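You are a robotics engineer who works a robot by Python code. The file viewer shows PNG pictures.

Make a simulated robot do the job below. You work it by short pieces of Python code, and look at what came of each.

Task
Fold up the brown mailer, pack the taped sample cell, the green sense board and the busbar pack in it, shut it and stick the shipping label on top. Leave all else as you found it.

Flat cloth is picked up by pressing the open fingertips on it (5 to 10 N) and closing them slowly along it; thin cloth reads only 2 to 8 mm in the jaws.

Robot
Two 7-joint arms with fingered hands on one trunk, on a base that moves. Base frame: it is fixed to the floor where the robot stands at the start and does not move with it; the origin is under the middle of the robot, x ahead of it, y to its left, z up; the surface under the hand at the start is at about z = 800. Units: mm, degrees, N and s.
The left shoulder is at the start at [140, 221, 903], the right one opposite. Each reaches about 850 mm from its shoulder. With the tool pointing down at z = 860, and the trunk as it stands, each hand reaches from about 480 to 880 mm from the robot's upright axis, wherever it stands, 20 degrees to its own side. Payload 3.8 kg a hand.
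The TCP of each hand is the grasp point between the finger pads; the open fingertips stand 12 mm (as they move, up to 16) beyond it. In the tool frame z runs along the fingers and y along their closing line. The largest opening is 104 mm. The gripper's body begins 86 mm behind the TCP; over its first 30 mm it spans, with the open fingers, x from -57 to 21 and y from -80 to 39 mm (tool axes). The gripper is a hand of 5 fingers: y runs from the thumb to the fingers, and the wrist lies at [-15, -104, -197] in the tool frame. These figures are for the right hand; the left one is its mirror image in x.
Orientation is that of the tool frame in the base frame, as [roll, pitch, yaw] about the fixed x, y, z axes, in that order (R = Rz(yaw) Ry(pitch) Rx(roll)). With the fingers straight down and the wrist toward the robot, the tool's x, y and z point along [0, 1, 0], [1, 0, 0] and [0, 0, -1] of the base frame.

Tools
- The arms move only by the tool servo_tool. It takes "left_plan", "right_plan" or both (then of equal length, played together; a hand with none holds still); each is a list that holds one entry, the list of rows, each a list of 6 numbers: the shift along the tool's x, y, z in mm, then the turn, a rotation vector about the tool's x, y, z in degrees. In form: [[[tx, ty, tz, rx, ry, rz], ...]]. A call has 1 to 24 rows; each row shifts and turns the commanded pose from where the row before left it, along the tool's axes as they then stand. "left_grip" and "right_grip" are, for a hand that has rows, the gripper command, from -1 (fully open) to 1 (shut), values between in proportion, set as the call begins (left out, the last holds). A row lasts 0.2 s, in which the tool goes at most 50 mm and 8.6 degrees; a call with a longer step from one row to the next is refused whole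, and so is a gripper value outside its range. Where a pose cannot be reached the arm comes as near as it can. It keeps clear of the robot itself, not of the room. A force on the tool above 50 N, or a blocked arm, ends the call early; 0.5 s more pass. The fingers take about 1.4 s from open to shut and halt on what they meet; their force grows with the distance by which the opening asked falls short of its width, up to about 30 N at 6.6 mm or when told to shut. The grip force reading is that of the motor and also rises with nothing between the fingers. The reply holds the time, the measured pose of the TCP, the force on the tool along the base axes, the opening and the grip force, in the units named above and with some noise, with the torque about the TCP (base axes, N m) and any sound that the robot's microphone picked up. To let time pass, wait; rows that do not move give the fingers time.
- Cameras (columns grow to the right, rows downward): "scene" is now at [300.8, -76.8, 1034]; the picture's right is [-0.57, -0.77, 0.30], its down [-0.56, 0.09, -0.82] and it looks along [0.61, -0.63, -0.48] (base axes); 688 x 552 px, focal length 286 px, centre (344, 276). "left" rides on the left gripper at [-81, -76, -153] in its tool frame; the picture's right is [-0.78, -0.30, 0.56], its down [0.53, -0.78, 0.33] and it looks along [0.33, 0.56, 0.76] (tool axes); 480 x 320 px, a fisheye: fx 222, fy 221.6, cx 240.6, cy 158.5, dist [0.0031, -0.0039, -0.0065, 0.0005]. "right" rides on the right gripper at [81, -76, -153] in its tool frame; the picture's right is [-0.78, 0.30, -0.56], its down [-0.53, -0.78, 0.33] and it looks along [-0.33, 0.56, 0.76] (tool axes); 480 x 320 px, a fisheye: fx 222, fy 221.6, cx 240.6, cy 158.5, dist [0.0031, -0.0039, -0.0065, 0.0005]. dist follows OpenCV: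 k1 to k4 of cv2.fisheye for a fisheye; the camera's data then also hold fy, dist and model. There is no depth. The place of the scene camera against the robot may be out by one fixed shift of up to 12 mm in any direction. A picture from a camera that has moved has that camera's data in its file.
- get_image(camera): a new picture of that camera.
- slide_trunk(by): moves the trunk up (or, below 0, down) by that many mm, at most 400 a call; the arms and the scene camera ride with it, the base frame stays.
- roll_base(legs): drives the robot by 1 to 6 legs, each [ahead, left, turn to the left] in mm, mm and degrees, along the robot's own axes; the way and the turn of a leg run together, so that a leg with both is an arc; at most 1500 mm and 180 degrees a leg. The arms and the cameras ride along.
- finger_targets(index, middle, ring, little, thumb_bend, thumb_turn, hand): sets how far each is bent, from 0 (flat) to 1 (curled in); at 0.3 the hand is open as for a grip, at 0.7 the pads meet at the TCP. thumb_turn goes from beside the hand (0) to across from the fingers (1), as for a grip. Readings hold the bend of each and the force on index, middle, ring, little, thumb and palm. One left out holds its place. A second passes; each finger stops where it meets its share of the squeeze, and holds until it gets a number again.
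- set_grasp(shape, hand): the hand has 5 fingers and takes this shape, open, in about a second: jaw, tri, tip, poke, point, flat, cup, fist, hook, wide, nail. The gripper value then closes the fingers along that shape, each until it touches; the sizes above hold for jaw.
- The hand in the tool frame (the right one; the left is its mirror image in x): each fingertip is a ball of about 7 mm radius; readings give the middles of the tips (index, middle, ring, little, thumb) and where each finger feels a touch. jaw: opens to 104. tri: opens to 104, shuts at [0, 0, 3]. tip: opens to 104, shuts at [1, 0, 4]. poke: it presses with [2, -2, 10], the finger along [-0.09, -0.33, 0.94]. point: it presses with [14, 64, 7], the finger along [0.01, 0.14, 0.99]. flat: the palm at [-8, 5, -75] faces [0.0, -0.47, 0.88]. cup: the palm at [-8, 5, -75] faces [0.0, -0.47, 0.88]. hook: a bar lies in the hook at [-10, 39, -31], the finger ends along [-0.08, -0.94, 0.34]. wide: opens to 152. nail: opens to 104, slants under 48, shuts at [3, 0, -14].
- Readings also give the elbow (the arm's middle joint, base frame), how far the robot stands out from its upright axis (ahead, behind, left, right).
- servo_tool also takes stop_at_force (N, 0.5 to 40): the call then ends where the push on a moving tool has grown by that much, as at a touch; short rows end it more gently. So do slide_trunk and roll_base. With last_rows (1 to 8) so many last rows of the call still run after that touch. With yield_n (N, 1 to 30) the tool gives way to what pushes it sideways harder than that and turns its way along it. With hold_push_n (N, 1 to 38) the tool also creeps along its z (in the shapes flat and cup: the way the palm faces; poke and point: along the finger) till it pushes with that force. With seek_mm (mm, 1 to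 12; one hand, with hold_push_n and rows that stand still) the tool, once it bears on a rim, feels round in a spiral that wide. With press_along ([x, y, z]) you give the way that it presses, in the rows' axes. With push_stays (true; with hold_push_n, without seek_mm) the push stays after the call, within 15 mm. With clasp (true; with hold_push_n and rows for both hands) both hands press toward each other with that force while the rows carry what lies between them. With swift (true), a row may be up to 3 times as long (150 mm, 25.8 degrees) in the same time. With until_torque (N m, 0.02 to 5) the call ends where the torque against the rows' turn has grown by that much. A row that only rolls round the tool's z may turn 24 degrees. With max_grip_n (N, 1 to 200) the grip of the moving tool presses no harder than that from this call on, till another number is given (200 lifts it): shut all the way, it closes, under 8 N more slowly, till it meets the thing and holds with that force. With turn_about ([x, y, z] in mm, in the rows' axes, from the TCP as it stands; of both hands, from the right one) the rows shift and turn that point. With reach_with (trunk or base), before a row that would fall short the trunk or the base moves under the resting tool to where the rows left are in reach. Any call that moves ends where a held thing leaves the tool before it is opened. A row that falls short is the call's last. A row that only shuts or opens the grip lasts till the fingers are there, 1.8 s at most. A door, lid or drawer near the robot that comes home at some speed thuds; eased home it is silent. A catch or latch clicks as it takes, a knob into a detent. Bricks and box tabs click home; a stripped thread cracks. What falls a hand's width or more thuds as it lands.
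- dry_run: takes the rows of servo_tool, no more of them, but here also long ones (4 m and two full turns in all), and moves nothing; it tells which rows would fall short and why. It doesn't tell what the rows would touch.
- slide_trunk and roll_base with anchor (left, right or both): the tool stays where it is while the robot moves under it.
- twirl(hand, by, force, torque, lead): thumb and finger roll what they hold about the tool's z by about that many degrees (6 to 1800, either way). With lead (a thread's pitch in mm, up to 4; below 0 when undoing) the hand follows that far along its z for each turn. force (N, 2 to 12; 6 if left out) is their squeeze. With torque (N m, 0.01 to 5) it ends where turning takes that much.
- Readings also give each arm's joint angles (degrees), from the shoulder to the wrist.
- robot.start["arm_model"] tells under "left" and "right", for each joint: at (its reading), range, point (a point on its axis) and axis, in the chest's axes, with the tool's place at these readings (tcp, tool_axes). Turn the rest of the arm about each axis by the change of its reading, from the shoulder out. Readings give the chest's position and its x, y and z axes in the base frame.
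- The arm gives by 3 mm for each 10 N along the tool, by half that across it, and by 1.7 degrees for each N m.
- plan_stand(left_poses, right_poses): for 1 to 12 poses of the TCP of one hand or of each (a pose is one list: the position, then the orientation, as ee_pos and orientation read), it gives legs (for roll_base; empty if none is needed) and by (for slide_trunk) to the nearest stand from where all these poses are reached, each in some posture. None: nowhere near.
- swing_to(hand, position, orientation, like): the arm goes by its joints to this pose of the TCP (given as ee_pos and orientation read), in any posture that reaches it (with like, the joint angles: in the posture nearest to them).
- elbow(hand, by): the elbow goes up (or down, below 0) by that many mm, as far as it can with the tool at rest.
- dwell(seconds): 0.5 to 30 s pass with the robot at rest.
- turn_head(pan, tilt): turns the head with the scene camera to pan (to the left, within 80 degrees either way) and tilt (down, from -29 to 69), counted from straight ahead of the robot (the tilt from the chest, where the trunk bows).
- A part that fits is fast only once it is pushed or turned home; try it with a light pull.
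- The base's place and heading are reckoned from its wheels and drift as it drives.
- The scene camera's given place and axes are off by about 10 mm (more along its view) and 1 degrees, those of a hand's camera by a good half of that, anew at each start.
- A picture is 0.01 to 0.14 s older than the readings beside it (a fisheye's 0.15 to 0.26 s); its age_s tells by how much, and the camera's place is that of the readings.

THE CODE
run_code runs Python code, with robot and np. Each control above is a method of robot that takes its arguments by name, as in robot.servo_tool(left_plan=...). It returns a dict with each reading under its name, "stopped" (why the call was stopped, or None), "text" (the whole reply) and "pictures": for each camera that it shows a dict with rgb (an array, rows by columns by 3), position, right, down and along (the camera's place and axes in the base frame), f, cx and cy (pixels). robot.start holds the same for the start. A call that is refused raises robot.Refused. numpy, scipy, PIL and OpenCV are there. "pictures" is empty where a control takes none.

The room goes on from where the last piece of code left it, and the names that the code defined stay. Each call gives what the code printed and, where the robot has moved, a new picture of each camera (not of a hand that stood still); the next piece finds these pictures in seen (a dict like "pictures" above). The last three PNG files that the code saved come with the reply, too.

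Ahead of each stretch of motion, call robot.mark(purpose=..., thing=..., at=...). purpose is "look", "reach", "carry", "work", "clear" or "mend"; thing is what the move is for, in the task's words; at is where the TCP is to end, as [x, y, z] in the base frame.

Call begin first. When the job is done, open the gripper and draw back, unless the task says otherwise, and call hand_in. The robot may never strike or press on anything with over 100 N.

Request:
begin()

```text
The code runs in /workdir/runs/start0.
clock: 0.0
left_ee_pos: [496.4, -60.0, 1076.0]
left_orientation: [180.0, 0.0, 90.0]
left_contact_force: [-0.7, 0.2, -0.4]
left_torque: [-0.02, 0.03, -0.02]
left_width: 103.7
left_gripper_force: 0.1
left_shape: jaw
left_bend: [0.3, 0.3, 0.3, 0.3, 0.3, 0.97]
left_finger forces: [0.0, 0.0, 0.0, 0.1, 0.0, 0.0]
left_fingertips: [[-6.2, 57.8, 3.5], [11.8, 59.6, 5.2], [27.6, 60.6, -0.4], [43.3, 56.5, -19.1], [0.7, -59.0, 2.3]]
left_joint angles: [153.7, 5.9, -63.9, 77.3, 82.9, -115.2, 69.7]
left_elbow: [366.2, 222.4, 1085.1]
right_ee_pos: [389.0, -446.2, 1052.7]
right_orientation: [180.0, 0.0, 90.0]
right_contact_force: [0.6, -0.4, 1.3]
right_torque: [-0.04, 0.0, 0.0]
right_width: 103.8
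right_gripper_force: 0.1
right_shape: jaw
right_bend: [0.3, 0.3, 0.3, 0.3, 0.3, 0.97]
right_finger forces: [0.1, 0.0, 0.0, 0.0, 0.0, 0.0]
right_fingertips: [[5.8, 57.8, 3.1], [-10.1, 59.0, 4.1], [-28.5, 59.2, -0.2], [-43.6, 57.2, -19.3], [0.6, -59.5, 2.1]]
right_joint angles: [76.5, 124.2, -5.7, 99.6, 124.3, -91.8, 4.8]
right_elbow: [37.6, -463.2, 1034.8]
trunk travel left (down, up): [-25.0, 431.0]
robot x, y, heading: [0.8, 2.0, -0.1]
stands out: [573.0, 316.0, 300.0, 532.0]
chest position: [104.5, -0.0, 919.8]
chest axes: [[0.8861, 0.0001, -0.4634], [0.0, 1.0, 0.0001], [0.4634, -0.0001, 0.8861]]
head pan, tilt: [-39.9, 8.4]
at 0 s; pictures: scene, right, left
```

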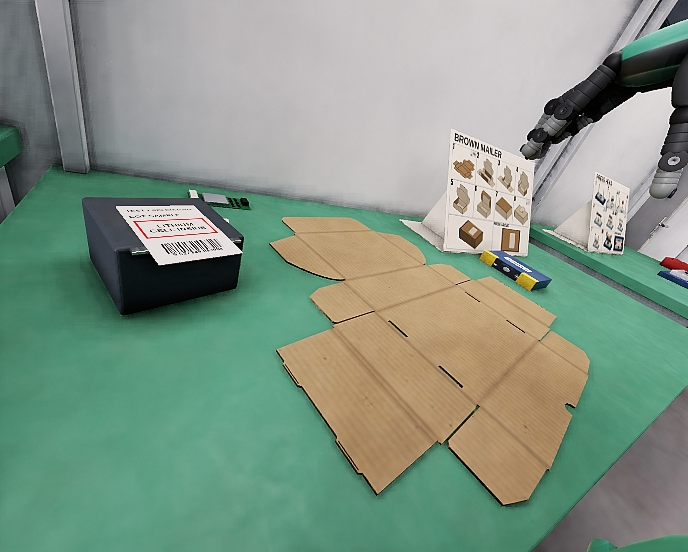

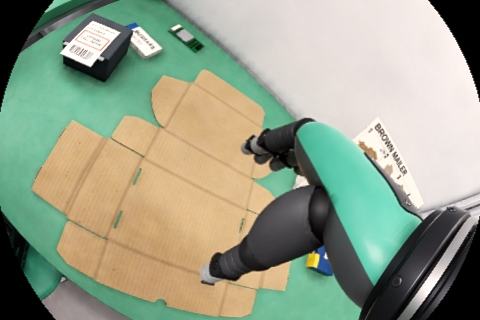

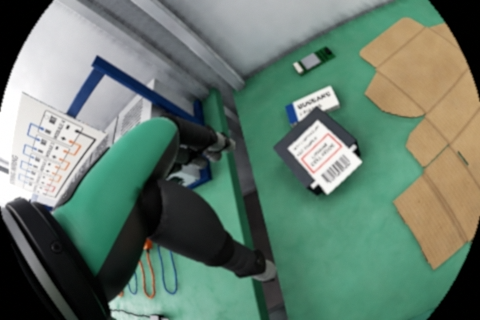

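```python
import numpy as np, cv2, json
from PIL import Image
S=robot.start
print(S.keys())
for k,p in S['pictures'].items():
    print(k,{a:(b if a!='rgb' else b.shape) for a,b in p.items()})
print(json.dumps(S['arm_model'],default=lambda o:np.array(o).tolist()))
def up(p,name,box=None,s=2):
    im=p['rgb'] if isinstance(p,dict) else p
    if box: im=im[box[1]:box[3],box[0]:box[2]]
    im=cv2.resize(np.ascontiguousarray(im),None,fx=s,fy=s,interpolation=cv2.INTER_CUBIC)
    Image.fromarray(im).save(name)
up(S['pictures']['scene'],'a.png',s=2)
up(S['pictures']['scene'],'b.png',box=(400,110,580,300),s=6)
up(S['pictures']['right'],'c.png',s=3)
```

```text
dict_keys(['stopped', 'text', 'clock', 'left_ee_pos', 'left_orientation', 'left_contact_force', 'left_torque', 'left_width', 'left_gripper_force', 'left_shape', 'left_bend', 'left_finger forces', 'left_fingertips', 'left_joint angles', 'left_elbow', 'right_ee_pos', 'right_orientation', 'right_contact_force', 'right_torque', 'right_width', 'right_gripper_force', 'right_shape', 'right_bend', 'right_finger forces', 'right_fingertips', 'right_joint angles', 'right_elbow', 'trunk travel left (down, up)', 'robot x, y, heading', 'stands out', 'chest position', 'chest axes', 'head pan, tilt', 'pictures', 'arm_model'])
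scene {'position': array([ 300.8,  -76.8, 1034. ]), 'right': array([-0.5685, -0.7671,  0.2972]), 'down': array([-0.5573,  0.0934, -0.825 ]), 'along': array([ 0.6051, -0.6347, -0.4806]), 'f': 286.5, 'cx': 344.0, 'cy': 276.0, 'age_s': 0.085, 'rgb': (552, 688, 3)}
right {'position': array([ 311.6, -365.8, 1205.8]), 'right': array([ 0.2947, -0.7778,  0.5552]), 'down': array([-0.7779, -0.5327, -0.3334]), 'along': array([ 0.555 , -0.3337, -0.762 ]), 'f': 222.0, 'cx': 240.6, 'cy': 158.5, 'fy': 221.6, 'dist': array([ 0.0031, -0.0039, -0.0065,  0.0005]), 'model': 'fisheye', 'age_s': 0.195, 'rgb': (320, 480, 3)}
left {'position': array([ 420.5, -140.3, 1228.8]), 'right': array([-0.2968, -0.7754, -0.5575]), 'down': array([-0.7763,  0.5358, -0.332 ]), 'along': array([ 0.5561,  0.3343, -0.7609]), 'f': 222.0, 'cx': 240.6, 'cy': 158.5, 'fy': 221.6, 'dist': array([ 0.0031, -0.0039, -0.0065,  0.0005]), 'model': 'fisheye', 'age_s': 0.197, 'rgb': (320, 480, 3)}
{"left": {"at": [153.72, 5.87, -63.86, 77.33, 82.95, -115.17, 69.68], "range": [[-66.0, 170.0], [-23.0, 147.0], [-147.0, 147.0], [2.0, 144.0], [-164.0, 164.0], [-115.0, 115.0], [-172.0, 172.0]], "point": [[39.6, 152.2, 0.1], [39.6, 221.2, 0.1], [78.2, 230.2, 78.3], [157.6, 224.7, 268.8], [146.5, 144.4, 341.7], [90.9, -44.9, 445.7], [140.6, -44.9, 422.1]], "axis": [[-0.0001, -1.0, 0.0001], [-0.8968, 0.0001, 0.4424], [-0.4401, -0.1023, -0.8921], [0.825, -0.4383, -0.3567], [0.2493, 0.8488, -0.4663], [-0.4021, -0.3473, -0.8472], [-0.9034, -0.0001, 0.4288]], "slides": [false, false, false, false, false, false, false], "tcp": [274.8, -59.9, 319.3], "tool_axes": [[-0.0001, 1.0, 0.0], [0.8861, 0.0001, 0.4634], [0.4634, 0.0, -0.8861]]}, "right": {"at": [76.53, 124.22, -5.75, 99.64, 124.33, -91.77, 4.77], "range": [[-66.0, 170.0], [-23.0, 147.0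], [-147.0, 147.0], [2.0, 144.0], [-164.0, 164.0], [-115.0, 115.0], [-172.0, 172.0]], "point": [[39.6, -152.0, 0.1], [39.6, -221.0, 0.2], [-8.3, -293.4, 11.6], [-110.9, -464.1, 66.4], [-83.4, -479.8, 170.8], [5.6, -461.3, 374.4], [55.3, -461.3, 350.8]], "axis": [[-0.0001, -1.0, 0.0001], [-0.2327, -0.0001, -0.9726], [-0.547, -0.8268, 0.1309], [-0.7768, 0.5596, 0.2888], [0.3992, 0.083, 0.9131], [0.0358, -0.9965, 0.0749], [0.9034, 0.0002, -0.4289]], "slides": [false, false, false, false, false, false, false], "tcp": [189.6, -446.2, 248.0], "tool_axes": [[-0.0002, 1.0, 0.0002], [0.8862, 0.0, 0.4634], [0.4634, 0.0003, -0.8862]]}}
at 0 s; pictures: a.png, b.png, c.png
```

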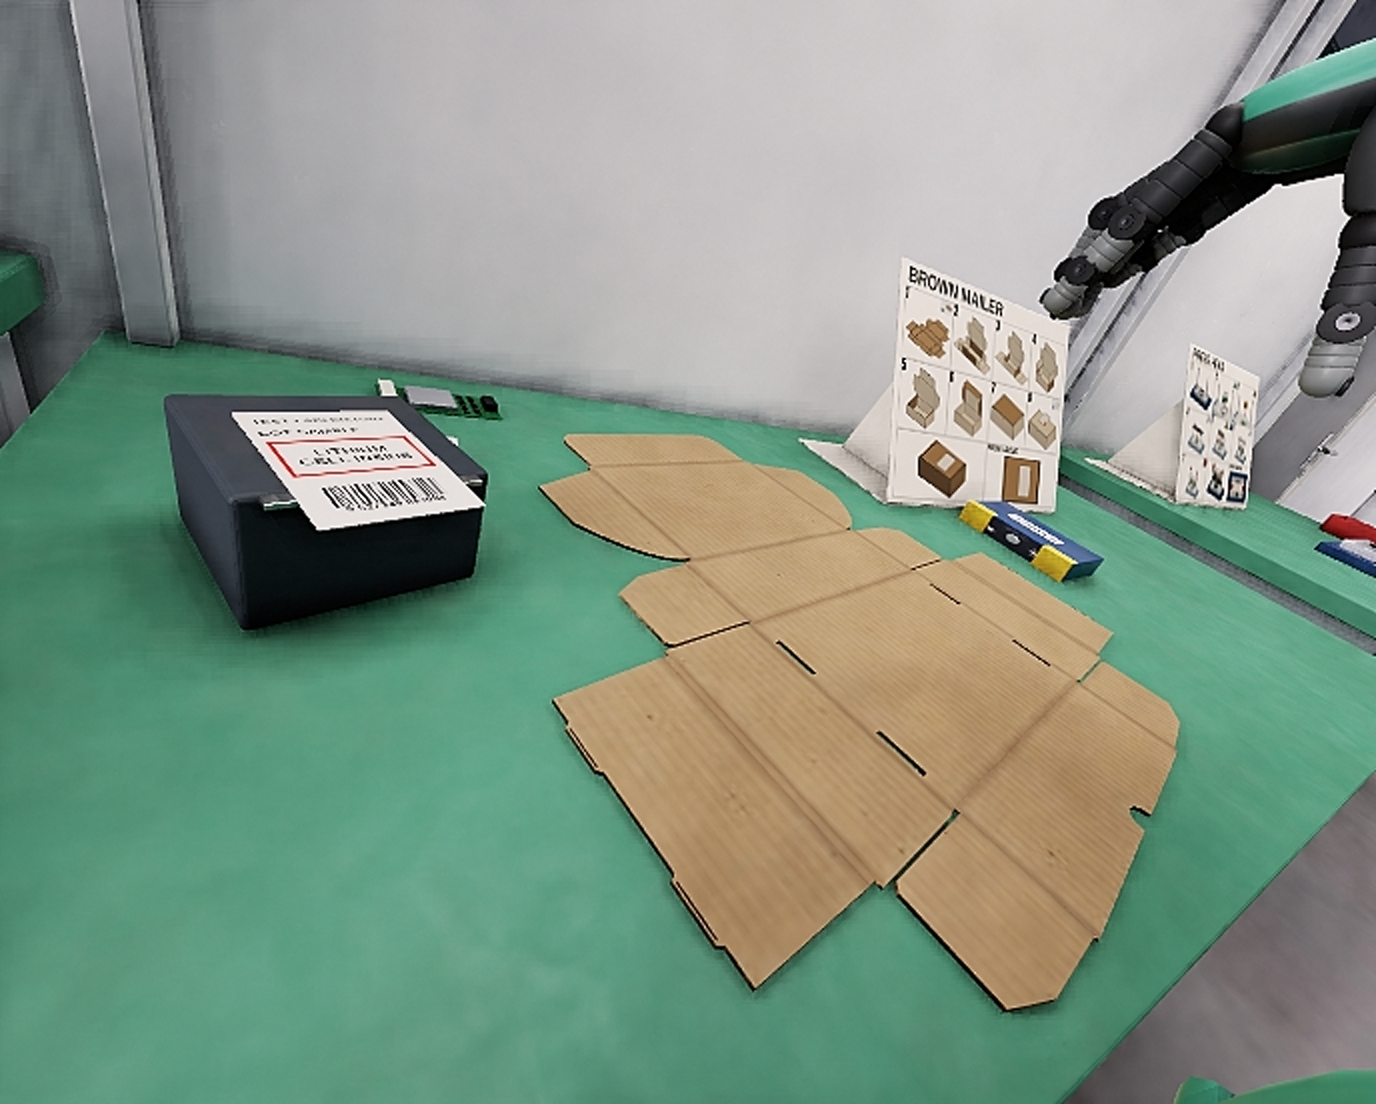

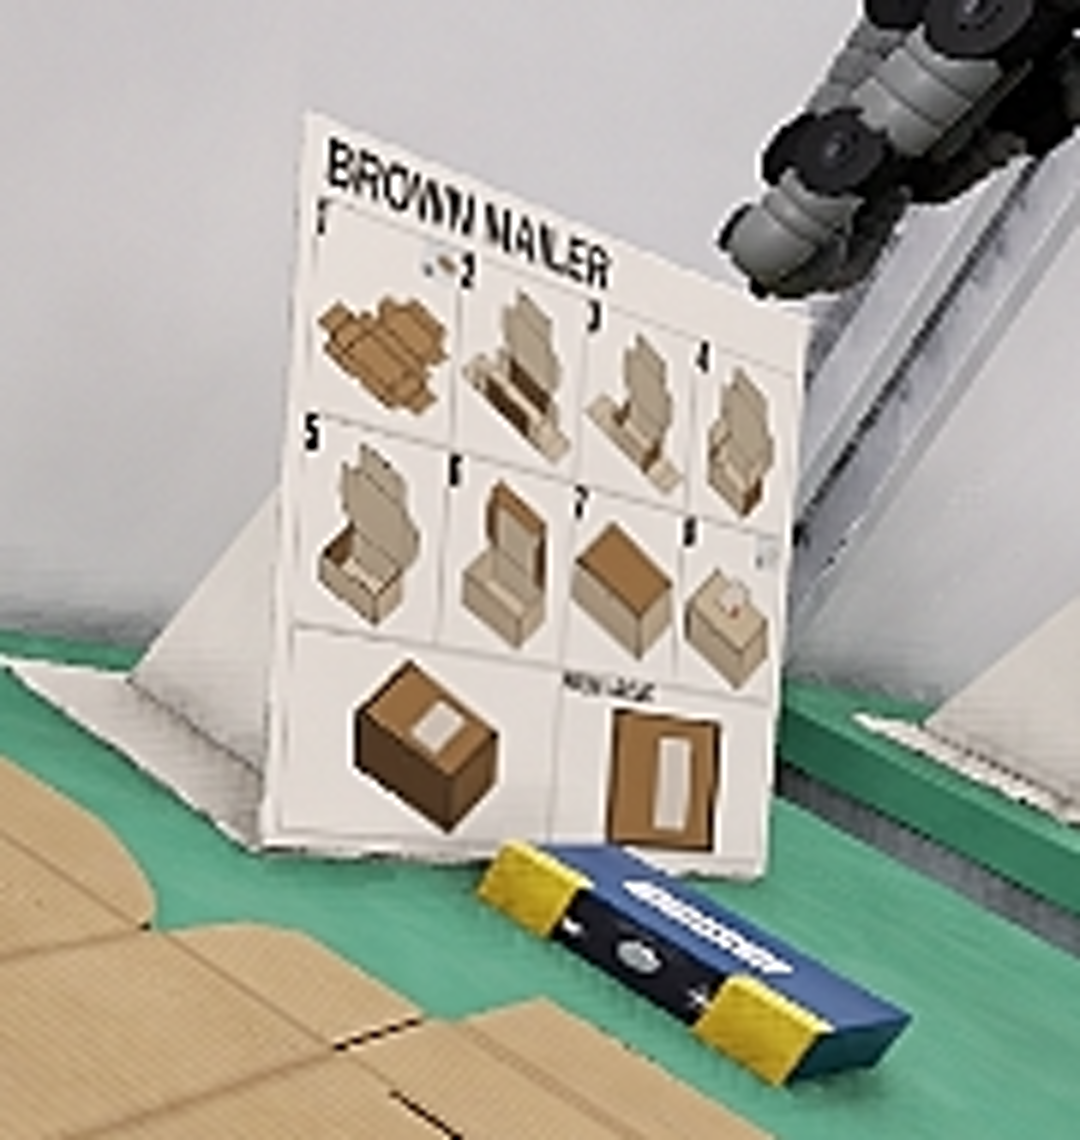

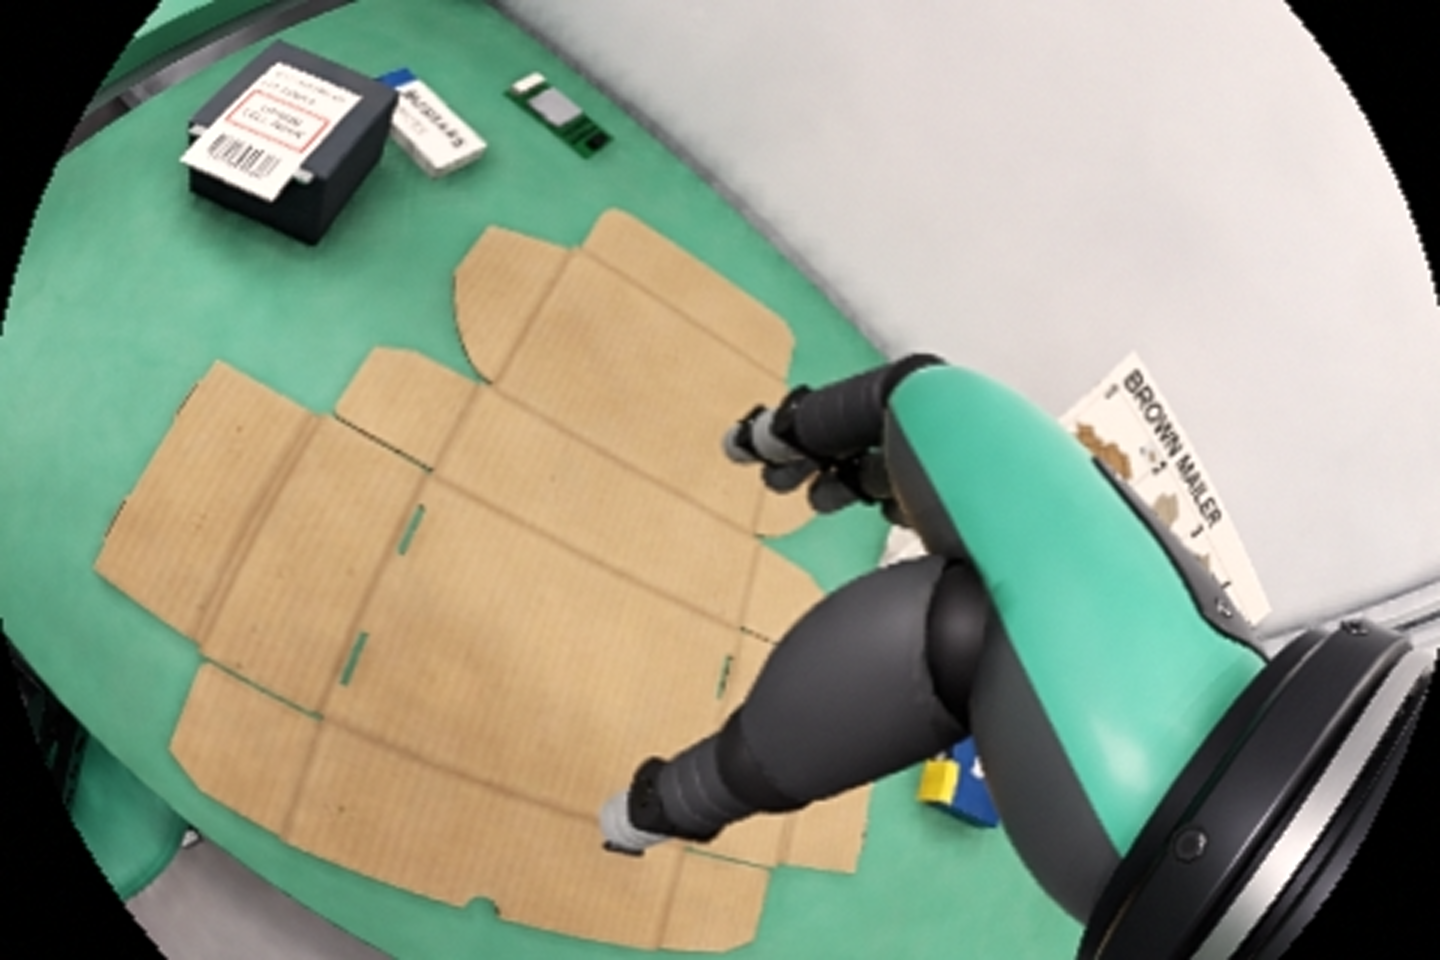

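```python
def axes(p): return np.array([p['right'],p['down'],p['along']],float)
def proj(p,X):
    X=np.asarray(X,float); c=(X-p['position'])@axes(p).T
    if p.get('model')=='fisheye':
        r=np.hypot(c[...,0],c[...,1]); th=np.arctan2(r,c[...,2]); k=p['dist']
        td=th*(1+k[0]*th**2+k[1]*th**4+k[2]*th**6+k[3]*th**8)
        s=td/np.maximum(r,1e-9)
        return np.stack([p['f']*c[...,0]*s+p['cx'],p['fy']*c[...,1]*s+p['cy']],-1)
    z=np.where(c[...,2]>1e-3,c[...,2],1e-3)
    return np.stack([p['f']*c[...,0]/z+p['cx'],p['f']*c[...,1]/z+p['cy']],-1)
def ray(p,u,v):
    if p.get('model')=='fisheye':
        x=(u-p['cx'])/p['f']; y=(v-p['cy'])/p['fy']; td=np.hypot(x,y); th=td; k=p['dist']
        for _ in range(20): th=td/(1+k[0]*th**2+k[1]*th**4+k[2]*th**6+k[3]*th**8)
        d=np.array([np.sin(th)*x/max(td,1e-9),np.sin(th)*y/max(td,1e-9),np.cos(th)])
    else:
        d=np.array([(u-p['cx'])/p['f'],(v-p['cy'])/p['f'],1.]); d/=np.linalg.norm(d)
    return d@axes(p)
def onz(p,u,v,z):
    d=ray(p,u,v); o=np.array(p['position'],float); return o+d*(z-o[2])/d[2]
def tri(obs):
    A=np.zeros((3,3));b=np.zeros(3)
    for p,u,v in obs:
        d=ray(p,u,v);M=np.eye(3)-np.outer(d,d);A+=M;b+=M@p['position']
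    X=np.linalg.solve(A,b)
    return X,[np.round(proj(p,X)-[u,v],1) for p,u,v in obs]
def top(p,name,z=800,xr=(250,850),yr=(-750,100),s=1.6,grid=50):
    W=int((yr[1]-yr[0])*s);H=int((xr[1]-xr[0])*s)
    yy=yr[1]-np.arange(W)/s; xx=xr[1]-np.arange(H)/s
    Y,X=np.meshgrid(yy,xx); uv=proj(p,np.stack([X,Y,np.full_like(X,z)],-1)).astype(np.float32)
    im=cv2.remap(np.ascontiguousarray(p['rgb']),uv[...,0],uv[...,1],cv2.INTER_CUBIC)
    if grid:
        ov=im.copy()
        for x in range(int(np.ceil(xr[0]/grid))*grid,xr[1],grid):
            r=int((xr[1]-x)*s); cv2.line(ov,(0,r),(W,r),(255,255,255),1); cv2.putText(im,str(x),(2,r-2),0,0.45,(255,0,0),1);cv2.putText(ov,str(x),(2,r-2),0,0.45,(255,0,0),1)
        for y in range(int(np.ceil(yr[0]/grid))*grid,yr[1],grid):
            c=int((yr[1]-y)*s); cv2.line(ov,(c,0),(c,H),(255,255,255),1); cv2.putText(im,str(y),(c+2,12),0,0.45,(255,0,0),1);cv2.putText(ov,str(y),(c+2,12),0,0.45,(255,0,0),1)
        im=cv2.addWeighted(im,0.7,ov,0.3,0)
    if name: Image.fromarray(im).save(name)
    return im
P0=S['pictures']
sc,rc,lc=P0['scene'],P0['right'],P0['left']
for a,b in [((554/2,701/2),(218/3,361/3)),((755/2,988/2),(95/3,567/3)),((958/2,811/2),(322/3,717/3)),((750/2,622/2),(433/3,470/3)),((690/2,559/2),(490/3,383/3)),((1082/2,681/2),(685/3,848/3)),((851/2,529/2),(760/3,536/3)),((540/2,486/2),(490/3,227/3))]:
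    print(tri([(sc,*a),(rc,*b)]))
top(sc,'a.png');top(rc,'b.png');top(lc,'c.png')
```

```text
(array([ 457.01503326, -196.6302758 ,  822.5499128 ]), [array([4.1, 5.7]), array([ 0.8, -3.6])])
(array([ 315.59965464, -208.82785898,  818.3061701 ]), [array([ 8.5, 11.5]), array([ 1.9, -4.4])])
(array([ 319.33376594, -366.43514002,  817.83692762]), [array([6.3, 5.6]), array([ 1.5, -4. ])])
(array([ 479.73296839, -352.14185214,  819.03972605]), [array([2.8, 3.5]), array([ 0.8, -3.1])])
(array([ 552.84910396, -352.01535626,  821.09659396]), [array([2. , 2.8]), array([ 0.6, -2.5])])
(array([ 335.86685228, -602.46847751,  821.28800497]), [array([3.6, 2.5]), array([ 0.8, -2.7])])
(array([ 571.71325117, -583.18013177,  818.25427662]), [array([1.3, 1.6]), array([ 0.5, -1.8])])
(array([ 665.11790254, -280.10481001,  823.07948342]), [array([1.7, 2.5]), array([ 0.3, -1.9])])
at 0 s; pictures: a.png, b.png, c.png
```

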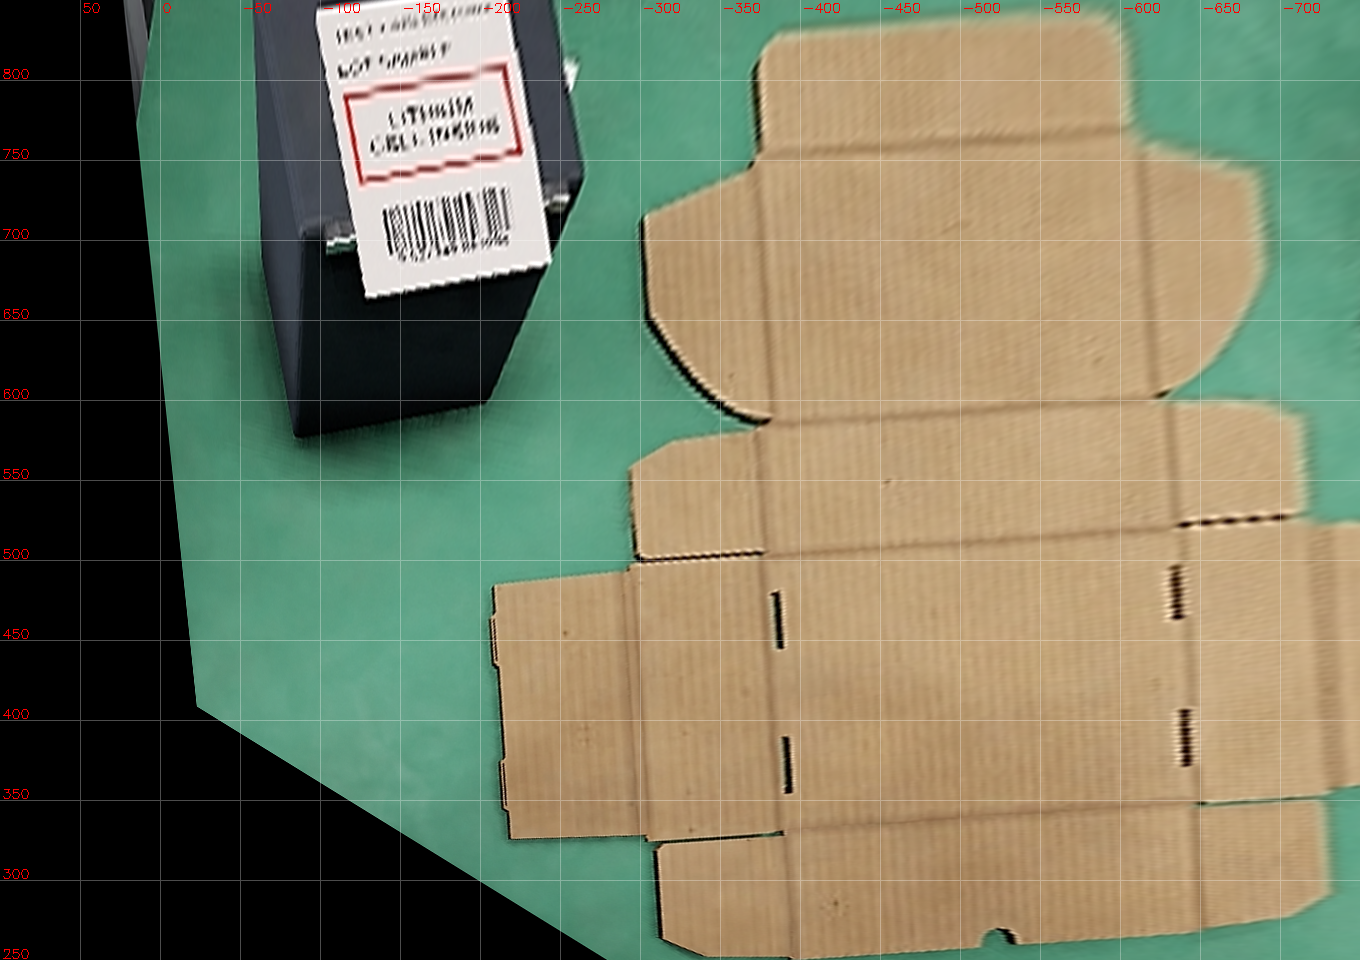

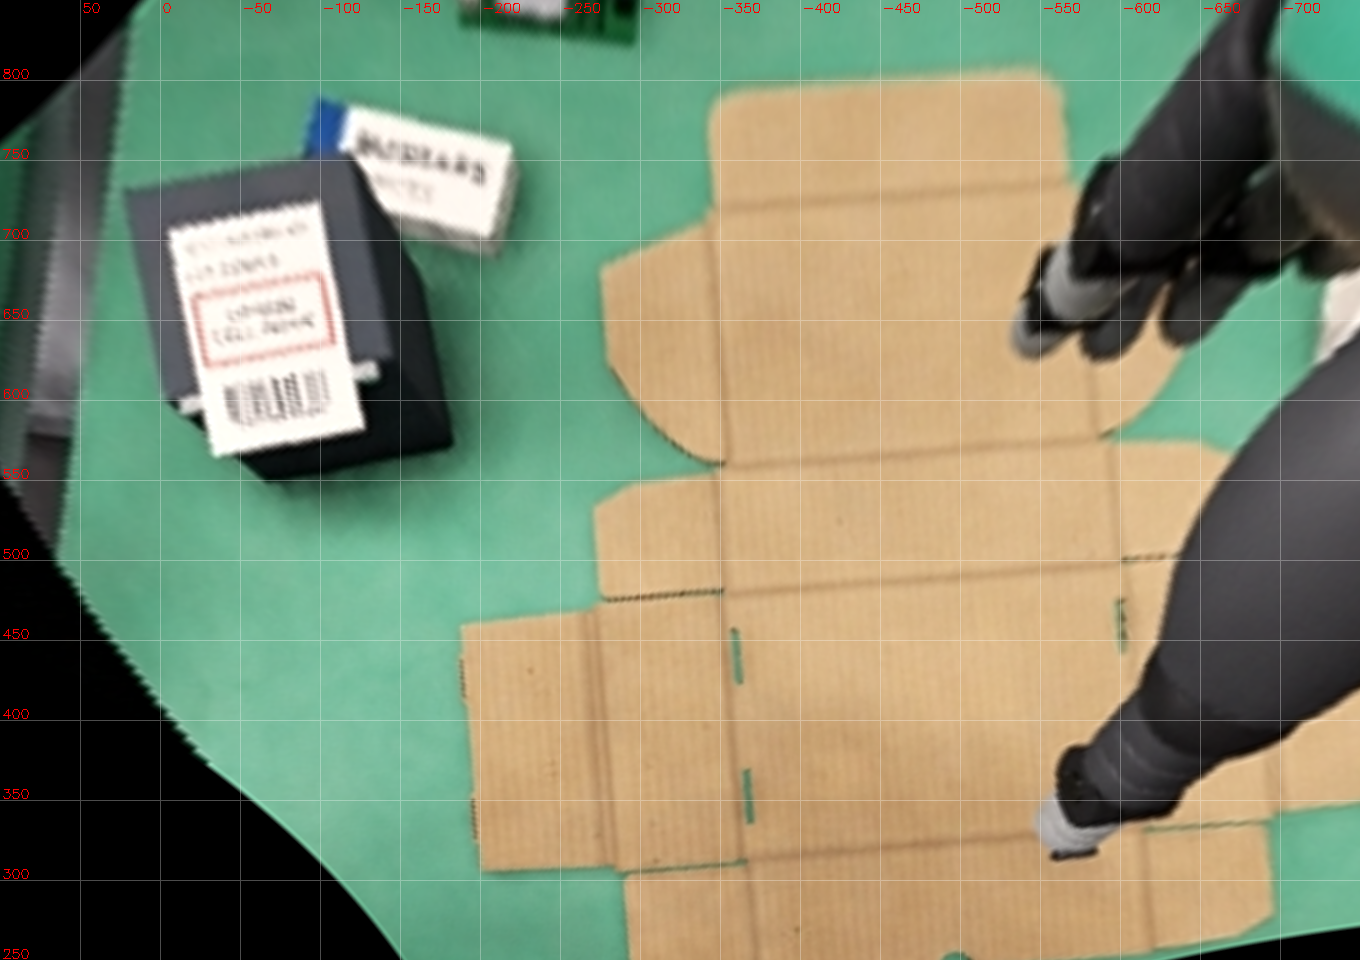

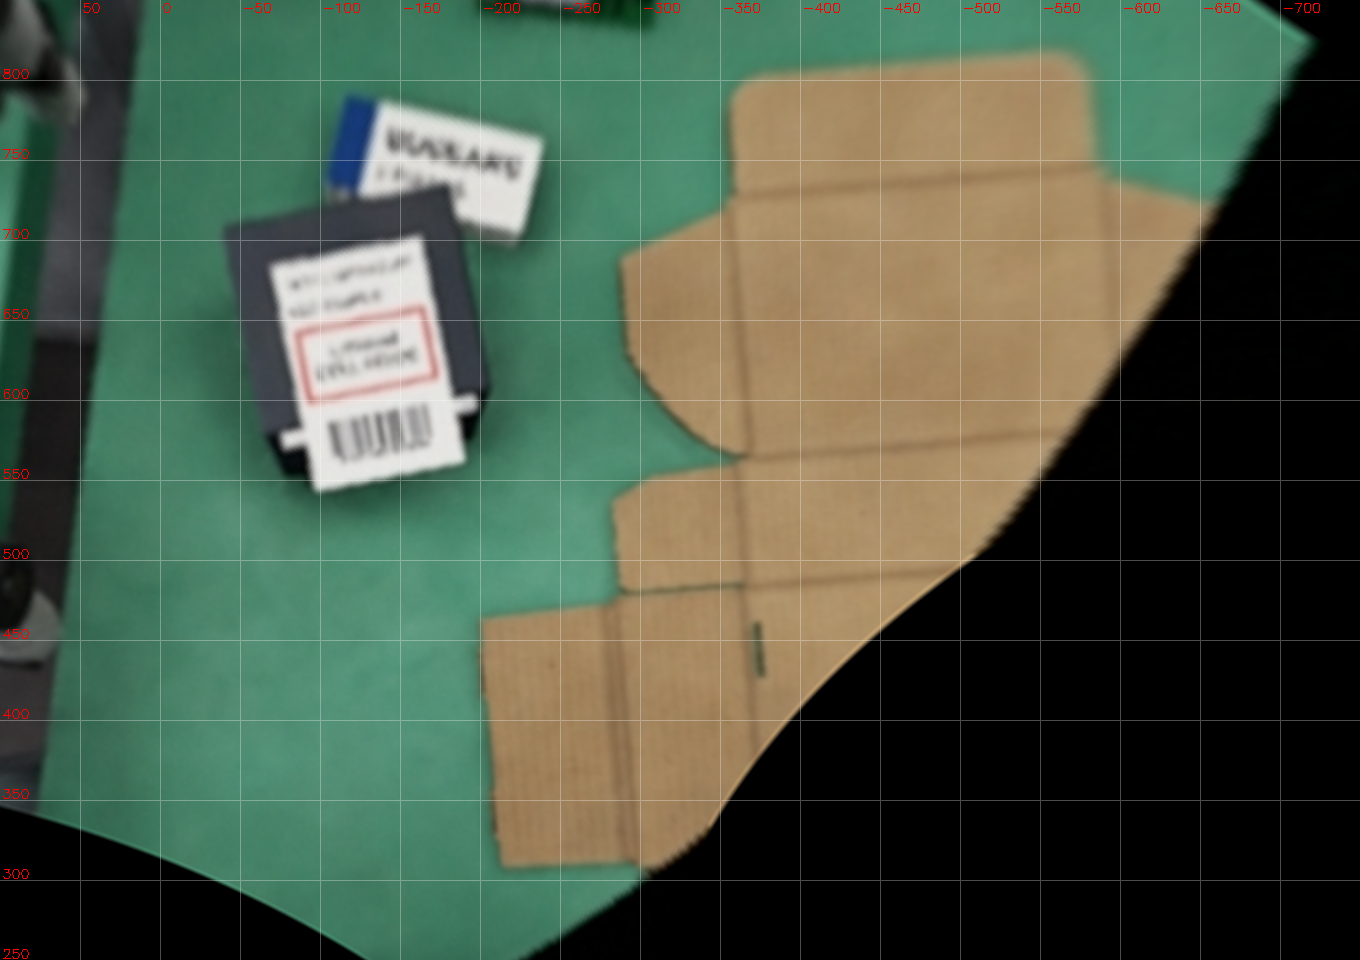

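```python
def avg(cam,n=6):
    ps=[robot.get_image(camera=cam) for _ in range(n)]
    ps=[q['pictures'][cam] if 'pictures' in q else q for q in ps]
    p=dict(ps[-1]); p['rgb']=np.mean([q['rgb'].astype(float) for q in ps],0).round().astype(np.uint8)
    return p
sc=avg('scene');rc=avg('right');lc=avg('left')
print(sc['position'],rc['position'],lc['position'])
up(sc,'a.png',box=(260,330,600,520),s=4.5)
up(sc,'b.png',box=(260,200,570,350),s=5)
top(sc,'c.png',z=810,xr=(100,1000),yr=(-1100,200),s=1.1,grid=100)
```

```text
[ 300.8  -76.8 1034. ] [ 311.6 -365.8 1205.8] [ 420.5 -140.3 1228.8]
at 0 s; pictures: a.png, b.png, c.png
```

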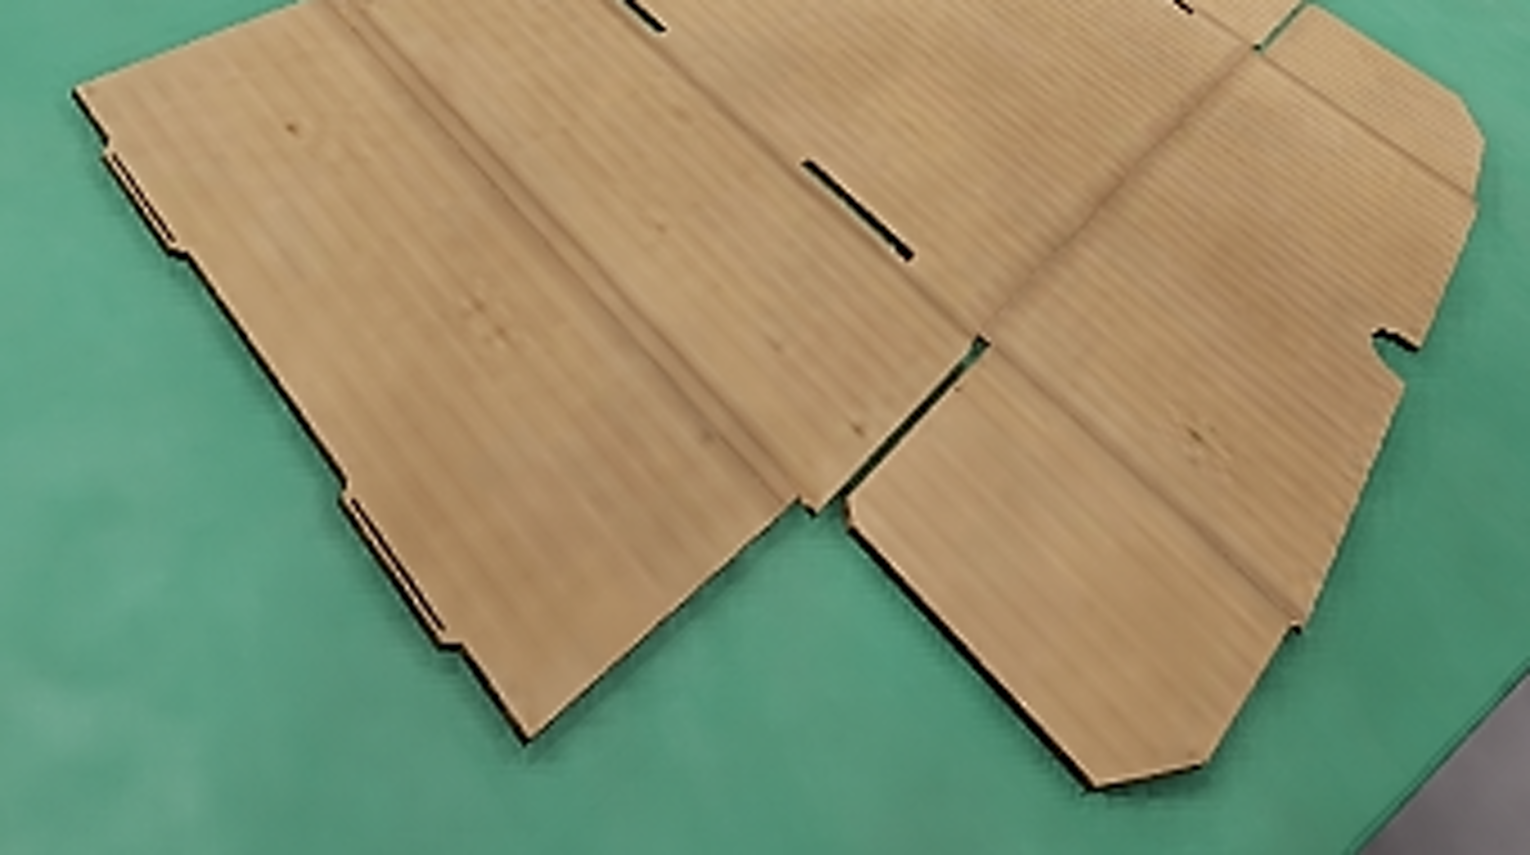

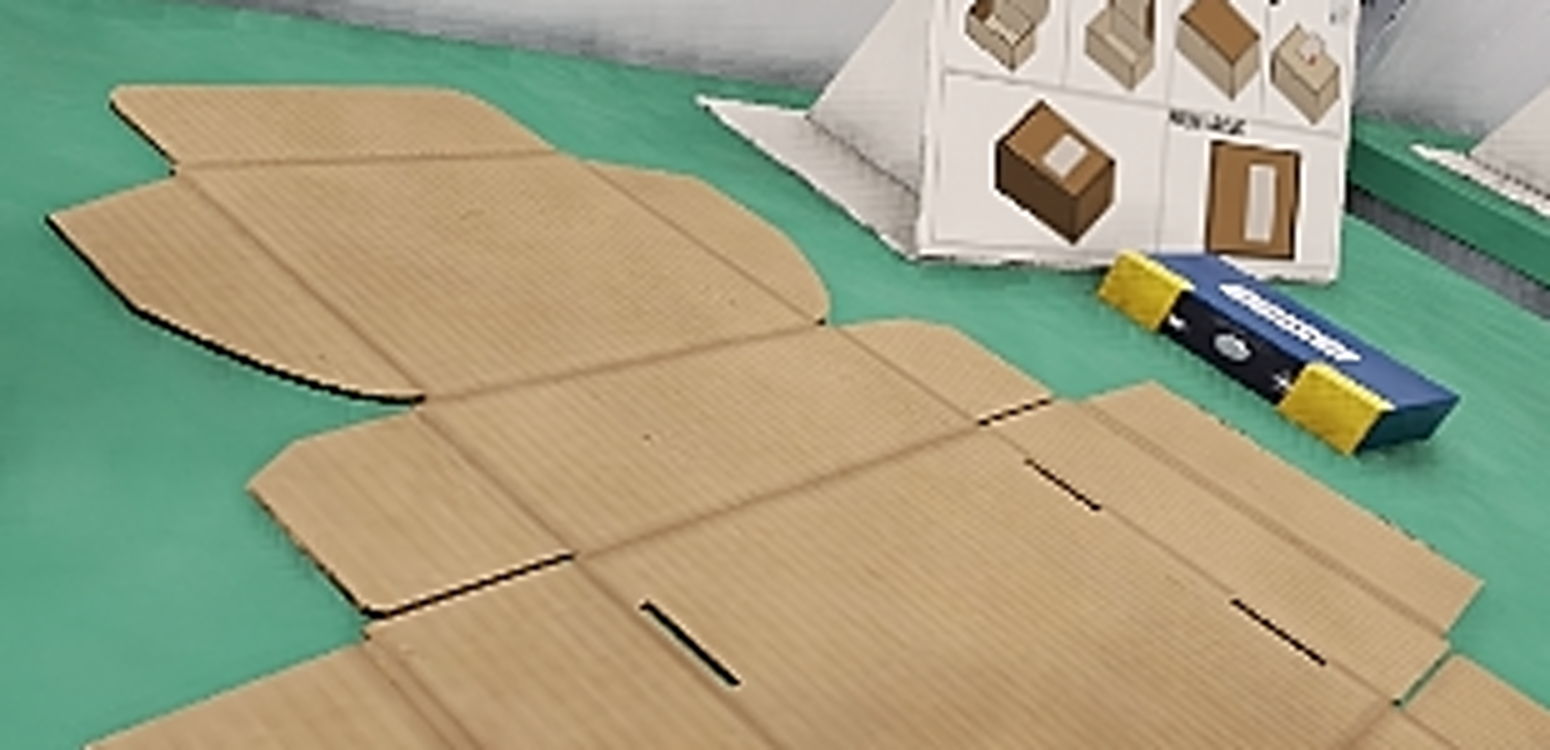

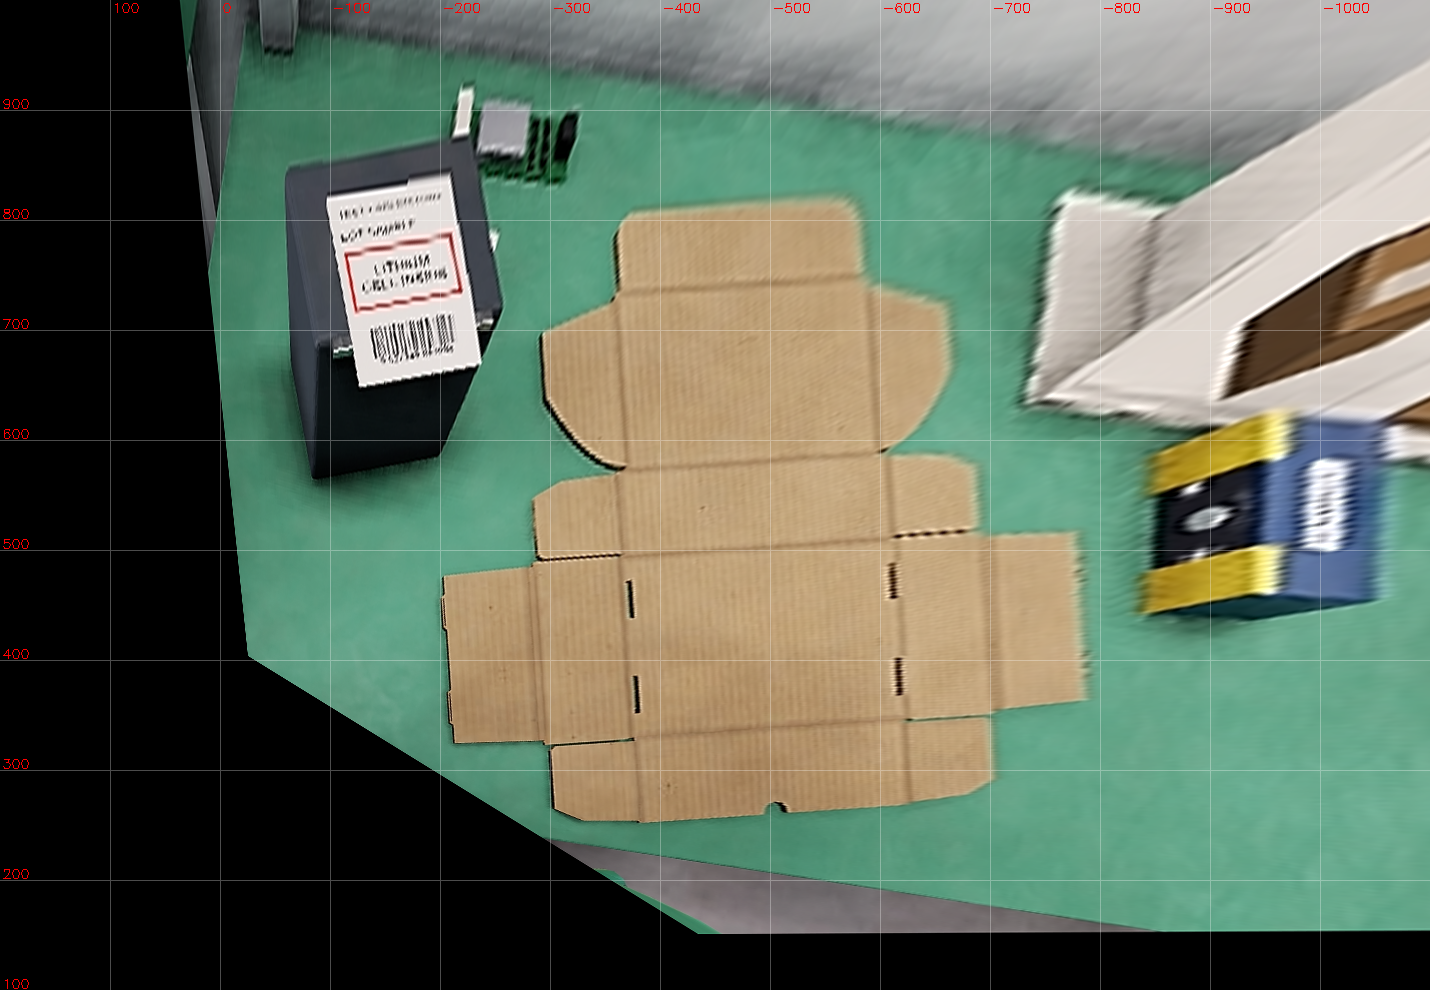

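```python
up(sc,'a.png',box=(510,40,688,210),s=7)
# rectify card
src=np.float32([[451.3,129],[535,162.5],[527.5,256],[443.5,251.5]]);dst=np.float32([[0,0],[1200,0],[1200,1100],[0,1100]])
M=cv2.getPerspectiveTransform(src,dst)
Image.fromarray(cv2.warpPerspective(sc['rgb'],M,(1200,1100),flags=cv2.INTER_LANCZOS4)).save('b.png')
up(rc,'c.png',box=(180,100,340,300),s=6)
```

```text
at 0 s; pictures: a.png, b.png, c.png
```

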